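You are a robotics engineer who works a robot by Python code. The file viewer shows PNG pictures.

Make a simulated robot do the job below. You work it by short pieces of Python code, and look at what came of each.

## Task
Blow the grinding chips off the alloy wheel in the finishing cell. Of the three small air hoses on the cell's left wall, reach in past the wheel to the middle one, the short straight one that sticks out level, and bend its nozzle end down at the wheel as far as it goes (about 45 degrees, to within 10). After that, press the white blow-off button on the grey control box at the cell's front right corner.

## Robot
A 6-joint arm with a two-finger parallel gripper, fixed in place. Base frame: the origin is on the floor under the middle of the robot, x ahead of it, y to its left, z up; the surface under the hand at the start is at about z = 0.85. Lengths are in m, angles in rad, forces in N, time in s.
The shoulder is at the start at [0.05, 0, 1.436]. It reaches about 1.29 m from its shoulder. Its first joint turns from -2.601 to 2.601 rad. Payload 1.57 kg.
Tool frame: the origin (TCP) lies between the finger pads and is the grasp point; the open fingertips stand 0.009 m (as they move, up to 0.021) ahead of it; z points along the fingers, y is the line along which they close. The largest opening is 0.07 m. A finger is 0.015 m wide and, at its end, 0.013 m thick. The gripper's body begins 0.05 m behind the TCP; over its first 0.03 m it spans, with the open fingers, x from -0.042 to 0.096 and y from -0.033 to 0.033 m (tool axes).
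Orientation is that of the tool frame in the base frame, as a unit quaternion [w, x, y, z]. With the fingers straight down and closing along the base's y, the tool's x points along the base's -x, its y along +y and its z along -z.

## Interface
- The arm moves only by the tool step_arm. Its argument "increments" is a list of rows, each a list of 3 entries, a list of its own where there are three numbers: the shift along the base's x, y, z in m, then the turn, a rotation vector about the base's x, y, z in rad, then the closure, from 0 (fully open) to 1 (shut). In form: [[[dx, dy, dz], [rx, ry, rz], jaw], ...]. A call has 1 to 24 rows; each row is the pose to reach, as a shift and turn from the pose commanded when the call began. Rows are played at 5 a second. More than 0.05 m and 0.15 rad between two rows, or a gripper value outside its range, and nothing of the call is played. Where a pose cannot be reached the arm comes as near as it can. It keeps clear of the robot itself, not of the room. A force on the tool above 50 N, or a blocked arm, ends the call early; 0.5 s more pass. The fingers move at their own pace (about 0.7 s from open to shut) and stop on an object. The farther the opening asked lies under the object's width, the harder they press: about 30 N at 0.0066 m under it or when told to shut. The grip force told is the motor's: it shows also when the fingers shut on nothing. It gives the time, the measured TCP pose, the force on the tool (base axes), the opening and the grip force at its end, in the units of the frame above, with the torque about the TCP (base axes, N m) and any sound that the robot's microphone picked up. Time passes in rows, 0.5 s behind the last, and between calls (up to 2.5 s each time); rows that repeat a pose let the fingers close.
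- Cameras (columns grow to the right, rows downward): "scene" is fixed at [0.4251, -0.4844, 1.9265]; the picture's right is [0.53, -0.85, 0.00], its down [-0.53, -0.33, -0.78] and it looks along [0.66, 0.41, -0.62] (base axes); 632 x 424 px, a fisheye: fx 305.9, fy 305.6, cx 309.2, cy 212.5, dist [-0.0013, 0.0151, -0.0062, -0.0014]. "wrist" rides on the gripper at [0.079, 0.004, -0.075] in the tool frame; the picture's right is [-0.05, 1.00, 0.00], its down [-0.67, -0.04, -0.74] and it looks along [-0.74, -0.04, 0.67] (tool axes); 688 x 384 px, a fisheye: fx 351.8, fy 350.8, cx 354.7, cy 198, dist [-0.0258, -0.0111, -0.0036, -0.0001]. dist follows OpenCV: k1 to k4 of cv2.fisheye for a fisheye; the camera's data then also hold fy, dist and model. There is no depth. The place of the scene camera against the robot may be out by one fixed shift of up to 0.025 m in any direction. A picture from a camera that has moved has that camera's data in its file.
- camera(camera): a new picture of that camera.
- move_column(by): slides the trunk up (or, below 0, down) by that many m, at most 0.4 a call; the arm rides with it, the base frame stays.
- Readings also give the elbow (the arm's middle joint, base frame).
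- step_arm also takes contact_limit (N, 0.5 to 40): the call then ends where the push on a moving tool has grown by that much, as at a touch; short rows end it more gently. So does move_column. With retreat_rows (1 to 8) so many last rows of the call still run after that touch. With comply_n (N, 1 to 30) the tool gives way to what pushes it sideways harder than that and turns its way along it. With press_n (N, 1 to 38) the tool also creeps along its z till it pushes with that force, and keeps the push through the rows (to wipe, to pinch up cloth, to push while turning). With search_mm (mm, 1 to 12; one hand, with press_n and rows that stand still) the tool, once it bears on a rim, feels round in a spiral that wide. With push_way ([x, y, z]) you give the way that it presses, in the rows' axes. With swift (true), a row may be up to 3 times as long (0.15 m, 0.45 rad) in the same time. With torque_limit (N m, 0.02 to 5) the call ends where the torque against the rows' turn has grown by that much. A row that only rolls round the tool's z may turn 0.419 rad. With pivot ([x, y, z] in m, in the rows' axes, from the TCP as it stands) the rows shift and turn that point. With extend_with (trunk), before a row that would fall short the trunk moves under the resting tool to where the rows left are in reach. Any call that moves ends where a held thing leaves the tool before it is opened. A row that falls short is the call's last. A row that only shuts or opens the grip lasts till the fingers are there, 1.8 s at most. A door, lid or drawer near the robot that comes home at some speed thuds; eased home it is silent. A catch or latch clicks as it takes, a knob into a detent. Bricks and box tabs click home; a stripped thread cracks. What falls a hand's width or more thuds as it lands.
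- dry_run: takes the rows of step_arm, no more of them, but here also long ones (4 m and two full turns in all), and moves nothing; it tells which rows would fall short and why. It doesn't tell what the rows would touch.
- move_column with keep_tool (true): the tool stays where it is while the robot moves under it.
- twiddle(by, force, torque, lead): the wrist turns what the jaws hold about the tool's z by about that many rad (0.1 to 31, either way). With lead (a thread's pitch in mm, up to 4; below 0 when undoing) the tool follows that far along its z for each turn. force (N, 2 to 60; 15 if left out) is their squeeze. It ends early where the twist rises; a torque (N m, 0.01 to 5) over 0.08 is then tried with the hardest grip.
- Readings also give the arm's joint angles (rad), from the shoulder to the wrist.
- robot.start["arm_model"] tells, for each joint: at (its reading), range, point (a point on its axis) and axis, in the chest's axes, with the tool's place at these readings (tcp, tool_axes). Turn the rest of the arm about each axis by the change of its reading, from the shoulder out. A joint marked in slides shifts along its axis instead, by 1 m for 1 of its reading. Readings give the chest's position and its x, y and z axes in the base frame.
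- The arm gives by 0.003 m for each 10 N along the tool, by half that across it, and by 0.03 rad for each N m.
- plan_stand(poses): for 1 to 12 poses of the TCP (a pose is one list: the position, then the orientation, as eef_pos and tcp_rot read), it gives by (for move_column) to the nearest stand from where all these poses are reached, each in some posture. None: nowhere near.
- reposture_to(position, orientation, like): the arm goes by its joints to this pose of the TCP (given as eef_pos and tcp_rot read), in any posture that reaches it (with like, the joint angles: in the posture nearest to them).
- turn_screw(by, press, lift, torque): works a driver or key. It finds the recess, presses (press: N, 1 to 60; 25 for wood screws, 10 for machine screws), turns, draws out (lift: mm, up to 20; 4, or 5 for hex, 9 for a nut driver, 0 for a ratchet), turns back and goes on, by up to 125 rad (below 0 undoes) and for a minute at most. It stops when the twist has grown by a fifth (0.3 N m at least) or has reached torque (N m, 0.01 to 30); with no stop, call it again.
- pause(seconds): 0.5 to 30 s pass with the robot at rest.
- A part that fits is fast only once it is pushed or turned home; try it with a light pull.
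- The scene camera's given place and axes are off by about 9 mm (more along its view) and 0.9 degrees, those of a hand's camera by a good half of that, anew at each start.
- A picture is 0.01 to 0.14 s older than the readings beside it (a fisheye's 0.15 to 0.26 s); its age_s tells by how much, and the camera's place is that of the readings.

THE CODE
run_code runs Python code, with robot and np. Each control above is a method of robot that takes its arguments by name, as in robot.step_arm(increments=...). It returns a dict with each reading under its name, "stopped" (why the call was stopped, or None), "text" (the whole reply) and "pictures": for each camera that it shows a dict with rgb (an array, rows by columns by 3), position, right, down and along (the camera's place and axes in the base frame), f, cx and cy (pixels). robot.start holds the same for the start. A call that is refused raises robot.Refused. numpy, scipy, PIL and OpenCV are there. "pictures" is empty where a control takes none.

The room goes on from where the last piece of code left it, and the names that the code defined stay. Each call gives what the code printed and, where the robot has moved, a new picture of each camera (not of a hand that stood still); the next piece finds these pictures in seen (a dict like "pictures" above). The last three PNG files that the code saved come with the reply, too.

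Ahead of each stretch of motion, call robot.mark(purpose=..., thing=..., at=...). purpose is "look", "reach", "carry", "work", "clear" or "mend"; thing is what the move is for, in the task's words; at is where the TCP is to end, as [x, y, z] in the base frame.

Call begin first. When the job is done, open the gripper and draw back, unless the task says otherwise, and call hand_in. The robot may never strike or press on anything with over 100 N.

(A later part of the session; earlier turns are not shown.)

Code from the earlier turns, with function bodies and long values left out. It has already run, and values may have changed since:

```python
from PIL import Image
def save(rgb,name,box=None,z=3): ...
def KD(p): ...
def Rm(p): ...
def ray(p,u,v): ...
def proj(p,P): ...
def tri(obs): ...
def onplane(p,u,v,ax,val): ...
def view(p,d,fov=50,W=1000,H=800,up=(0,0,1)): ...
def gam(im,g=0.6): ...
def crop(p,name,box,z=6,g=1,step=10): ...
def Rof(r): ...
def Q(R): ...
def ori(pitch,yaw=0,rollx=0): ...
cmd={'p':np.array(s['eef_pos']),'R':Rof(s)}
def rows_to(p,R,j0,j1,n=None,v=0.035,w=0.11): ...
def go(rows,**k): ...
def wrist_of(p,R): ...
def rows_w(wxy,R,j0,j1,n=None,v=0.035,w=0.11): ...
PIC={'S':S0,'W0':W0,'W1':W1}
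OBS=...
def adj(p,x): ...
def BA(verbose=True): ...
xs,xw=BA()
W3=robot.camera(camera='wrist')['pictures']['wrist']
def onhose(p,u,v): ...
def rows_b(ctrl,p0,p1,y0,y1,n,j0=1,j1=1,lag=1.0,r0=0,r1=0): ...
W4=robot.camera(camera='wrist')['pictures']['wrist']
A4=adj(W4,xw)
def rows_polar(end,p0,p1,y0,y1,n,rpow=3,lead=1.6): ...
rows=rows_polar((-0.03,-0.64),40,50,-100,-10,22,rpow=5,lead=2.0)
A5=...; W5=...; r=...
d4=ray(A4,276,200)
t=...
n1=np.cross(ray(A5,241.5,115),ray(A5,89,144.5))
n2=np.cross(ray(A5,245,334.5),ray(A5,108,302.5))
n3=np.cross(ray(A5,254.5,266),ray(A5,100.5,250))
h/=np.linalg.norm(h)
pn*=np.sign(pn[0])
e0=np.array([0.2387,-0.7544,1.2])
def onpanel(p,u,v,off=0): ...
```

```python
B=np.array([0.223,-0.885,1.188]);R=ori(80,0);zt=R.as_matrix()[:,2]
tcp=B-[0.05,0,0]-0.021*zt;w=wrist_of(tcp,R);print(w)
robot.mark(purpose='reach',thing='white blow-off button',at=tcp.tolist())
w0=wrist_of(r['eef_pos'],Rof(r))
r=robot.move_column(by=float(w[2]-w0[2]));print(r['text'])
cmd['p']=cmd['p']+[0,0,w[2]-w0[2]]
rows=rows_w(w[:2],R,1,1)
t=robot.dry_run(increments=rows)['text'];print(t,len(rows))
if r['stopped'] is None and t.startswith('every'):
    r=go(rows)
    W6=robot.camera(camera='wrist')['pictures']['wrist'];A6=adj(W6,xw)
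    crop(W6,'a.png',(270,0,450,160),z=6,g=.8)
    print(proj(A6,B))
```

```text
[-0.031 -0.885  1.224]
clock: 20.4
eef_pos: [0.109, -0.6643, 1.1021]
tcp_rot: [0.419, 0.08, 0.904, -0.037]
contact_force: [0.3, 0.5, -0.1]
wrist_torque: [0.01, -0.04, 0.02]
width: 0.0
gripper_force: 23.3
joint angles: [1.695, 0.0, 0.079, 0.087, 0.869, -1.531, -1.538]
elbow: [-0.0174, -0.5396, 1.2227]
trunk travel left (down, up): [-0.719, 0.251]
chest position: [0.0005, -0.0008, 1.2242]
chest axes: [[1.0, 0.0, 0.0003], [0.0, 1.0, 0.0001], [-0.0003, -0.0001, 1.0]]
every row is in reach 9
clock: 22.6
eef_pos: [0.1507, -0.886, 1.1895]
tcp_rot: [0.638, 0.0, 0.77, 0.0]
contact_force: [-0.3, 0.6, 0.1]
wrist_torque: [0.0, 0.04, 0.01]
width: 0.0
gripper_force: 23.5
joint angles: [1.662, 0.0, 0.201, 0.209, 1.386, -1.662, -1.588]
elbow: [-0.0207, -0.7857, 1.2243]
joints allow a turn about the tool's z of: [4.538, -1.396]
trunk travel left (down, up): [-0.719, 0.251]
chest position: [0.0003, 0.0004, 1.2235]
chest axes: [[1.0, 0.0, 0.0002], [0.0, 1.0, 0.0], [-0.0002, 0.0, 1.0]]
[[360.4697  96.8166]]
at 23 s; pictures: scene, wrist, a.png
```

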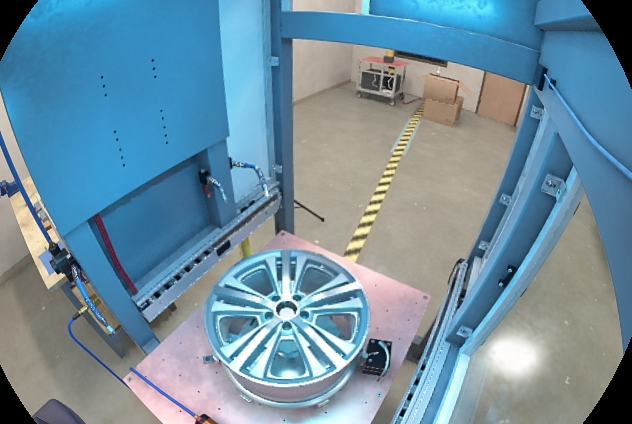

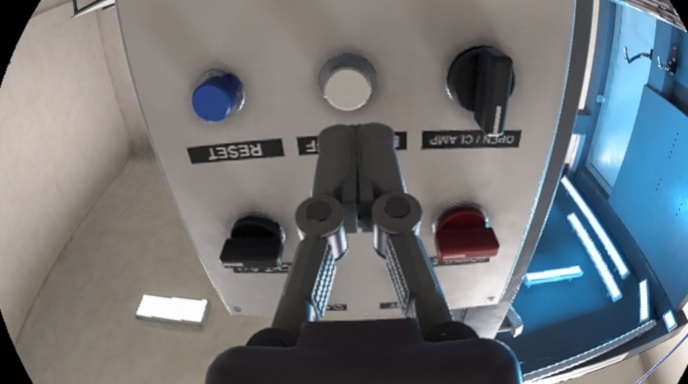

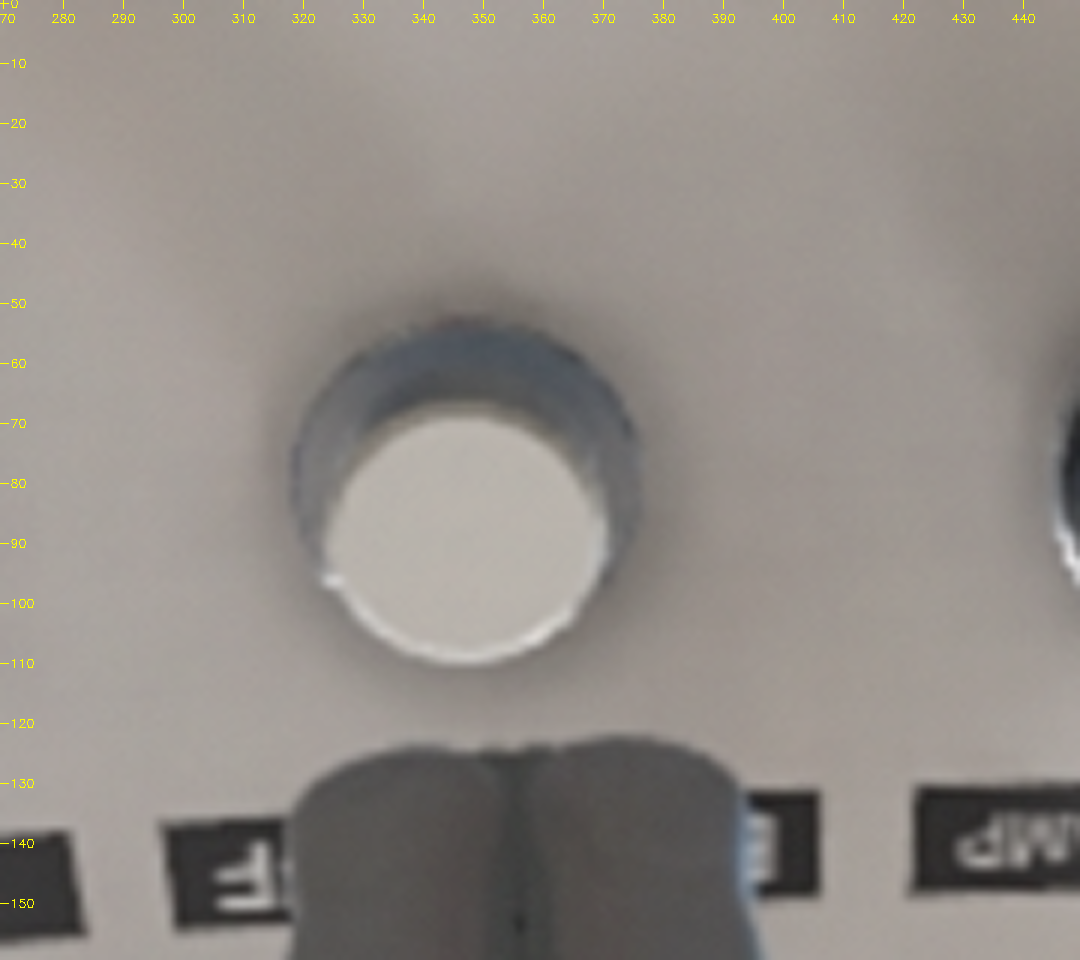

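```python
PIC.update({'W4':W4,'W5':W5,'W6':W6,'W3':W3})
OBS['btn']=[('W5',136.8,95.5),('W6',347,89)]
OBS['l1']=[('W5',241.5,115),('W6',521,130.5)];OBS['l2']=[('W5',179.5,125),('W6',422.3,131)];OBS['l3']=[('W5',171.5,126.5),('W6',406,131.5)];OBS['l4']=[('W5',127,135.5),('W6',296,137)];OBS['l5']=[('W5',120.5,137),('W6',281,138.3)];OBS['l6']=[('W5',89,144.5),('W6',187,148)]
OBS['ch']=[('W4',272,173),('W5',182,52)];OBS['ch2']=[('W4',272.5,192.5),('W5',181.5,102)];OBS['pw']=[('W4',271,237),('W5',174.5,218)]
OBS['bolt'].append(('W3',602,102))
print(tri([(A5,136.8,95.5),(A6,347,89)]),tri([(W5,136.8,95.5),(W6,347,89)]))
xs2,xw2=BA()
```

```text
(array([ 0.2294, -0.8915,  1.1858]), [array([0. , 0.1]), array([ 0., -0.])]) (array([ 0.2317, -0.8896,  1.188 ]), [array([ 0.7, -1. ]), array([-1.1,  2. ])])
20.552231498812468 [ 0.0034  0.0039  0.0088 -0.0021  0.0039 -0.0188 -0.003   0.0012  0.0003
  0.0012  0.0003  0.0123]
tc [1.372  0.2585 0.847 ] [0.0151 0.0048 0.0142]
tb [1.3388 0.2336 0.8568] [0.0138 0.0041 0.0135]
th [1.2925 0.1934 0.8519] [0.0122 0.0032 0.0129]
rh [1.3151 0.3115 0.9743] [0.0132 0.0055 0.0107]
lug1 [ 0.8649 -0.0968  1.1034] [0.0023 0.0049 0.0044]
lug2 [ 0.9045 -0.1521  1.1041] [0.0027 0.0057 0.0043]
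sp1 [0.9857 0.0418 1.1028] [0.0035 0.0028 0.005 ]
sp2 [1.0137 0.0162 1.1064] [0.0039 0.0032 0.0047]
sp3 [ 1.0596 -0.047   1.1049] [0.0045 0.004  0.0044]
sp4 [ 1.0739 -0.0813  1.1088] [0.0047 0.0045 0.0044]
sp5 [ 1.0743 -0.2234  1.1067] [0.005  0.0066 0.0044]
pad [1.0121 0.3104 0.9819] [0.0075 0.0064 0.0143]
tip [1.0135 0.2047 1.3104] [0.0034 0.0007 0.0014]
ftip [1.0882 0.0943 1.2852] [0.0037 0.0023 0.0019]
nut [1.0494 0.388  1.3315] [0.0037 0.0043 0.0012]
bolt [1.0552 0.3703 1.2836] [0.0025 0.0027 0.0012]
b1 [1.0365 0.4042 1.3222] [0.0046 0.0062 0.0011]
b2 [1.0372 0.372  1.3224] [0.0044 0.0051 0.0011]
b3 [1.0606 0.3703 1.3217] [0.0038 0.0037 0.0012]
pc [1.1654 0.3379 1.4391] [0.0047 0.0027 0.0025]
h1 [1.0177 0.2168 1.307 ] [0.0096 0.0009 0.0016]
h2 [1.0176 0.2357 1.307 ] [0.0054 0.0014 0.0014]
h3 [1.0194 0.2163 1.3154] [0.0101 0.0009 0.0013]
h4 [1.0173 0.2352 1.3149] [0.0055 0.0014 0.0013]
btn [ 0.2308 -0.8913  1.1875] [0.0019 0.0008 0.0018]
l1 [ 0.2469 -0.7851  1.2214] [0.0014 0.0011 0.0016]
l2 [ 0.2461 -0.8499  1.2209] [0.0016 0.001  0.0018]
l3 [ 0.2459 -0.8596  1.2209] [0.0016 0.0009 0.0018]
l4 [ 0.2458 -0.9241  1.2205] [0.002  0.0011 0.0021]
l5 [ 0.2447 -0.9332  1.2202] [0.0023 0.0012 0.0022]
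l6 [ 0.2446 -0.9971  1.2202] [0.0026 0.002  0.0024]
ch [ 0.2064 -0.8138  1.1702] [0.0031 0.0023 0.0021]
ch2 [ 0.2062 -0.8132  1.2095] [0.003  0.0022 0.0019]
pw [ 0.1956 -0.8188  1.2933] [0.0031 0.0022 0.0021]
[ 0.2  0.3  0.6 -0.2  0.4 -1.7 -0.9  0.3  0.1  0.2  0.1  2.1  0.  -0.1
 -0.  -0.   0.  -0.1 -0.  -0.1 -0.   0.1  0.   0.1  0.   0.3  0.1  0.2
 -0.2  0.2  0.   0.1 -0.1  0.1  0.   0.1 -0.4  0.9  0.   0.4  0.4 -1.2
 -0.1 -0.4  0.1 -0.3 -0.  -0.2  0.2 -0.8 -0.1 -0.4  0.  -0.  -0.  -0.
  0.1 -0.1  0.  -0.1  0.2  0.2 -1.1 -0.1  0.7  0.1 -0.   4.  -1.  -0.3
  1.6  0.6  0.   0.3  0.5 -0.1 -0.5  0.1 -0.3  0.   0.8 -0.3 -1.4  0.1
  0.4  0.3 -0.  -0.4 -0.1  0.3 -0.1 -0.  -0.3 -0.2  0.2 -0.2 -0.1  0.3
 -0.1  0.8  0.1 -0.6 -0.1 -0.1  0.2  0.  -0.4 -0.3 -1.1 -0.1  0.6 -0.
 -0.3 -0.7  0.2  0.5 -0.1 -0.4  0.1  0.3 -0.  -0.2  0.   0.2 -0.1 -0.5
  0.   0.4 -0.   0.   0.  -0.  -0.3  0.6  0.3 -0.5 -0.2  0.2  0.1 -0.2
 -0.1  0.2  0.1 -0.1 -0.   0.   0.  -0.   0.4 -0.4 -0.1  0.3  0.3 -0.2
 -0.1  0.2  0.3  3.  -0.  -0.4  0.2  2.3 -0.  -0.4  0.1 -1.4  0.   0.3
 -0.4 -1.  -0.4 -0.3  0.4 -1.1]
at 23 s; pictures: none, as the robot has not moved
```

```python
B=np.array([0.230,-0.891,1.187])
tcp=B-[0.010,0,0]-0.021*zt;w=wrist_of(tcp,R)
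robot.mark(purpose='work',thing='white blow-off button',at=(tcp+[0.016,0,0]).tolist())
r=go(rows_w(w[:2],R,1,1,n=5))
if r['stopped'] is None and np.linalg.norm(r['contact_force'])<4:
    W7=robot.camera(camera='wrist')['pictures']['wrist']
    r=go([[[0.002*i,0,0],[0,0,0],1] for i in range(1,14)],contact_limit=14)
    W8=robot.camera(camera='wrist')['pictures']['wrist']
    crop(W7,'a.png',(270,60,450,220),z=5,g=.8);crop(W8,'b.png',(270,60,450,220),z=5,g=.8)
```

```text
clock: 24.0
eef_pos: [0.1984, -0.8927, 1.1915]
tcp_rot: [0.639, 0.0, 0.769, 0.0]
contact_force: [0.1, -0.1, 0.0]
wrist_torque: [-0.03, -0.01, 0.04]
width: 0.0
gripper_force: 23.5
joint angles: [1.609, 0.0, 0.202, 0.211, 1.388, -1.607, -1.58]
elbow: [0.0219, -0.7895, 1.2259]
joints allow a turn about the tool's z of: [4.538, -1.396]
trunk travel left (down, up): [-0.719, 0.251]
chest position: [0.0002, 0.0005, 1.2235]
chest axes: [[1.0, 0.0, 0.0003], [0.0, 1.0, 0.0], [-0.0003, 0.0, 1.0]]
clock: 26.7
eef_pos: [0.217, -0.8916, 1.1902]
tcp_rot: [0.639, 0.0, 0.769, -0.001]
contact_force: [-12.8, 0.7, -0.3]
wrist_torque: [-0.01, -0.04, 0.01]
width: 0.0
gripper_force: 24.1
joint angles: [1.587, 0.0, 0.201, 0.209, 1.386, -1.585, -1.574]
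elbow: [0.0381, -0.7871, 1.2234]
joints allow a turn about the tool's z of: [4.538, -1.396]
trunk travel left (down, up): [-0.719, 0.251]
chest position: [-0.0017, 0.0003, 1.2246]
chest axes: [[1.0, 0.0, 0.0015], [0.0, 1.0, 0.0], [-0.0015, 0.0, 1.0]]
heard: click
at 27 s; pictures: scene, wrist, a.png, b.png
```

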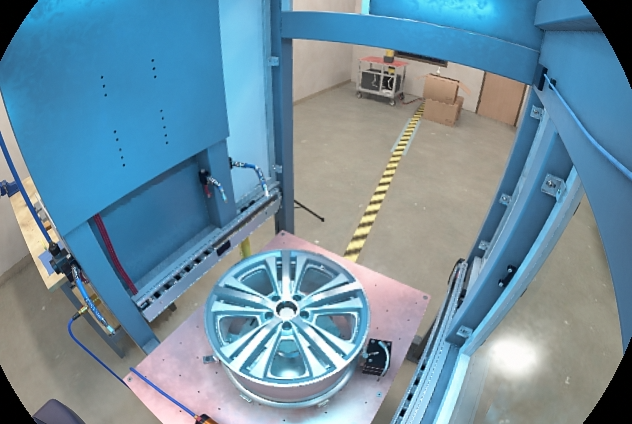

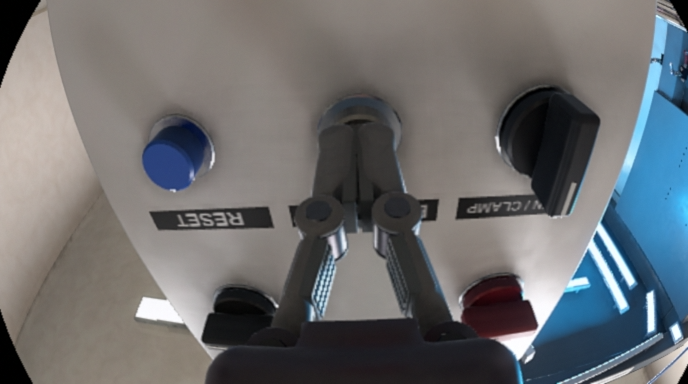

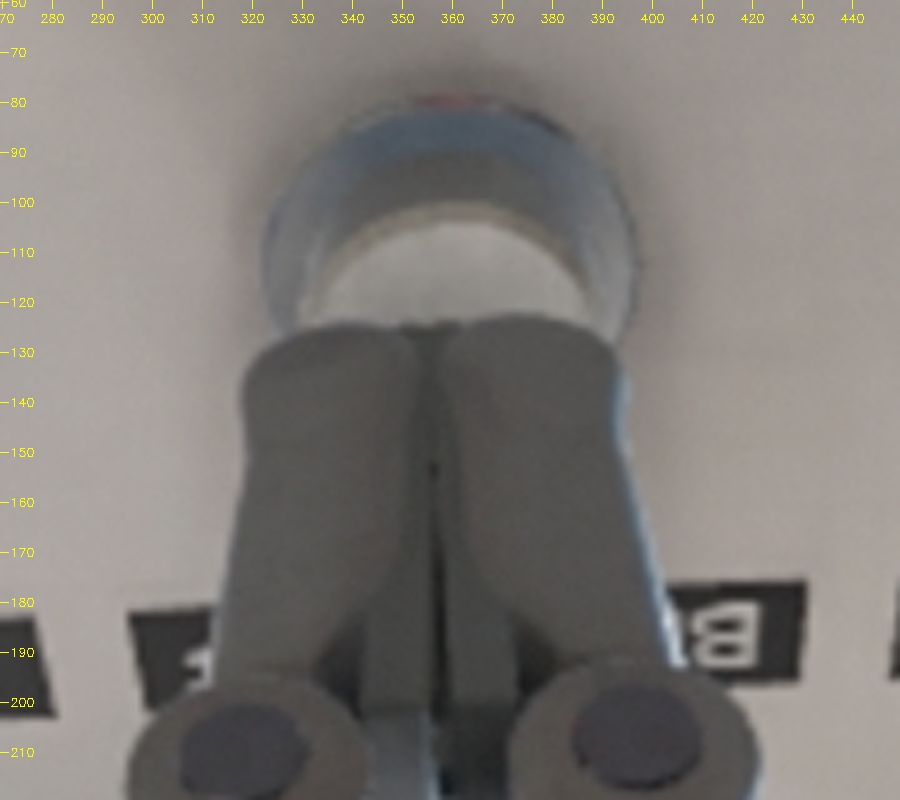

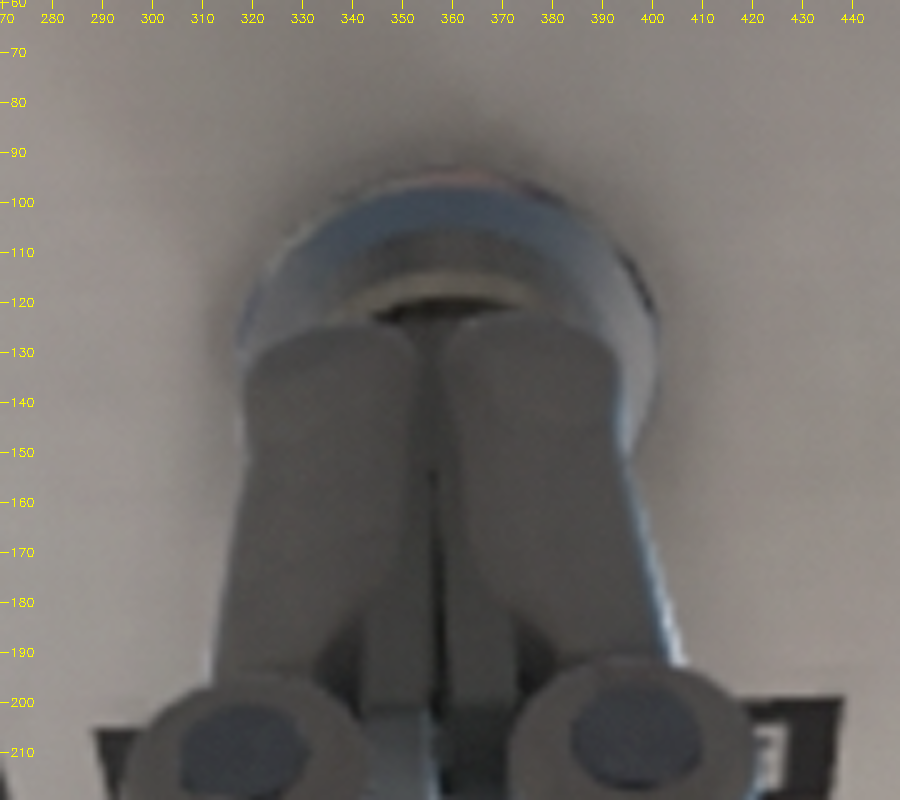

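```python
robot.mark(purpose='clear',thing='white blow-off button',at=[0.105,-0.891,1.19])
rows=[[[-d,0,0],[0,0,0],j] for d,j in [(0.012,1),(0.032,1),(0.056,1),(0.08,0.7),(0.1,0.35),(0.114,0),(0.12,0)]]
r=go(rows)
S9=robot.camera(camera='scene')['pictures']['scene'];W9=robot.camera(camera='wrist')['pictures']['wrist']
crop(S9,'a.png',(185,150,275,240),z=10,g=.7)
Image.fromarray(gam(view(adj(W9,xw),np.array([1.03,0.27,1.3])-W9['position'],22,900,700),.7)).save('b.png')
```

```text
clock: 28.4
eef_pos: [0.1039, -0.8915, 1.1895]
tcp_rot: [0.639, 0.001, 0.769, -0.001]
contact_force: [0.4, -0.6, -0.6]
wrist_torque: [0.01, 0.02, -0.02]
width: 0.0703
gripper_force: 0.0
joint angles: [1.714, 0.0, 0.206, 0.215, 1.384, -1.709, -1.597]
elbow: [-0.0636, -0.7921, 1.2263]
joints allow a turn about the tool's z of: [4.538, -1.396]
trunk travel left (down, up): [-0.719, 0.251]
chest position: [-0.0008, -0.0002, 1.224]
chest axes: [[1.0, 0.0, 0.0003], [0.0, 1.0, 0.0], [-0.0003, 0.0, 1.0]]
at 28 s; pictures: scene, wrist, a.png, b.png
```

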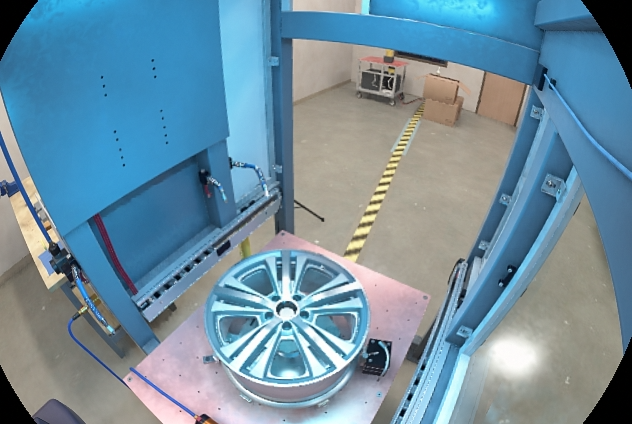

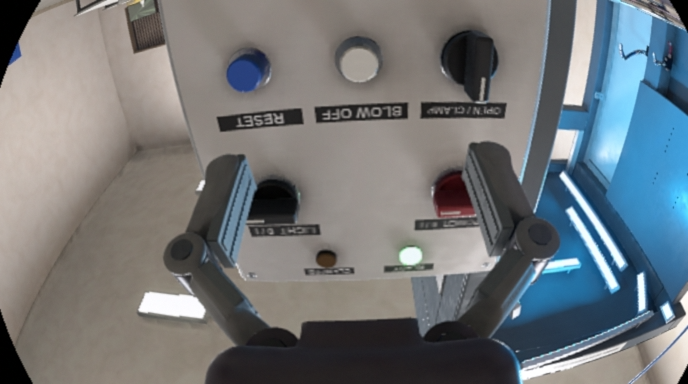

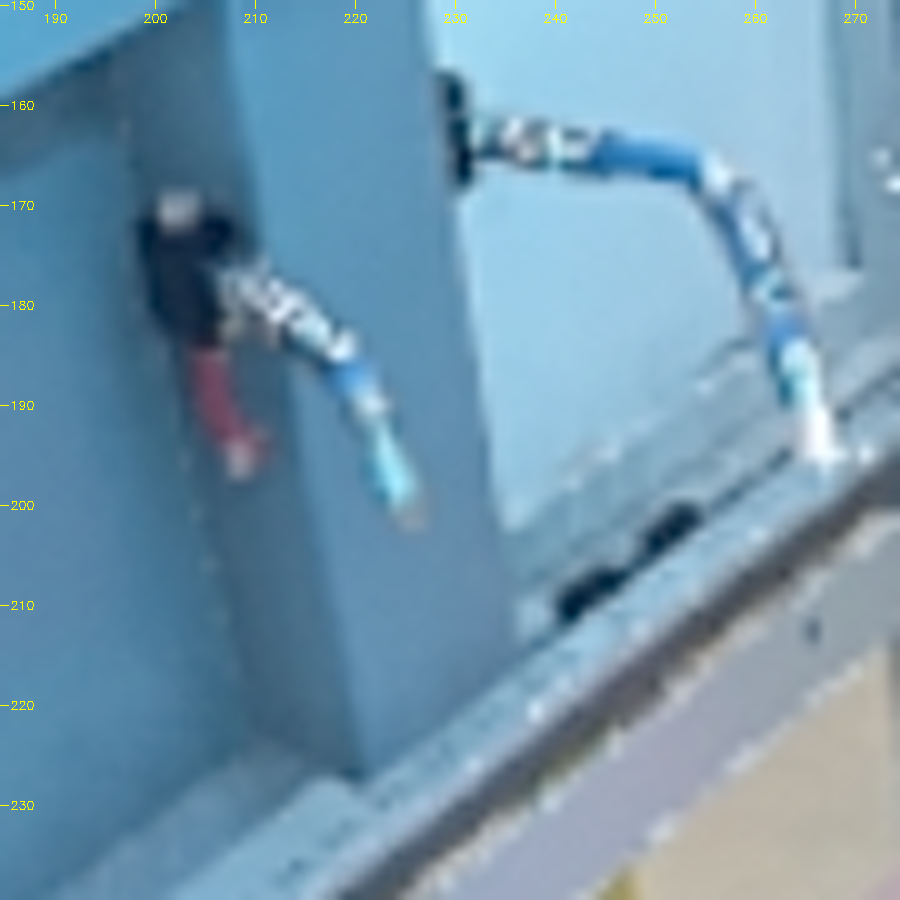

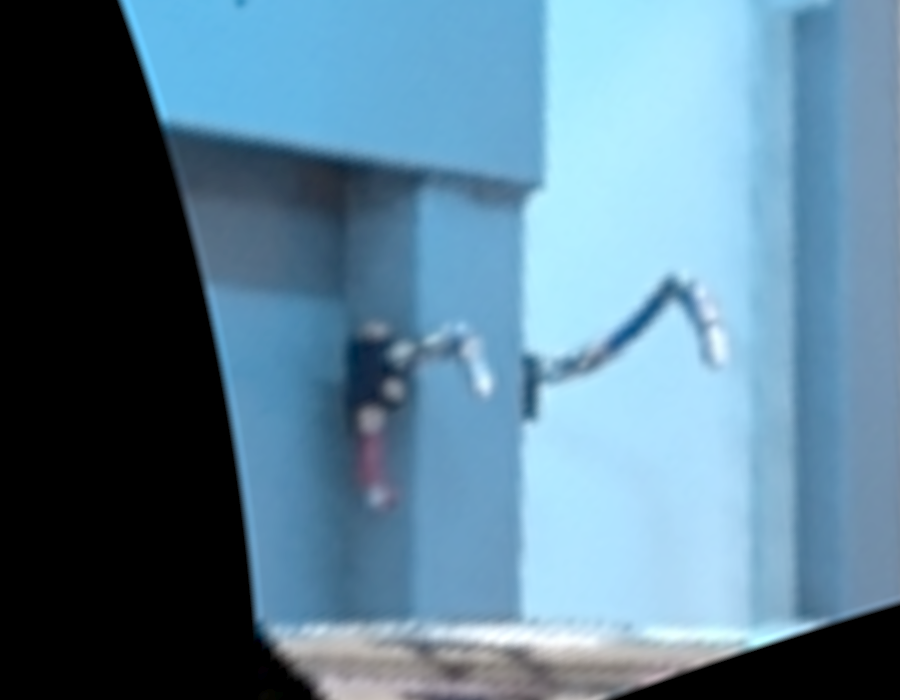

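Request:
hand_in()

```text
Handed in.
```

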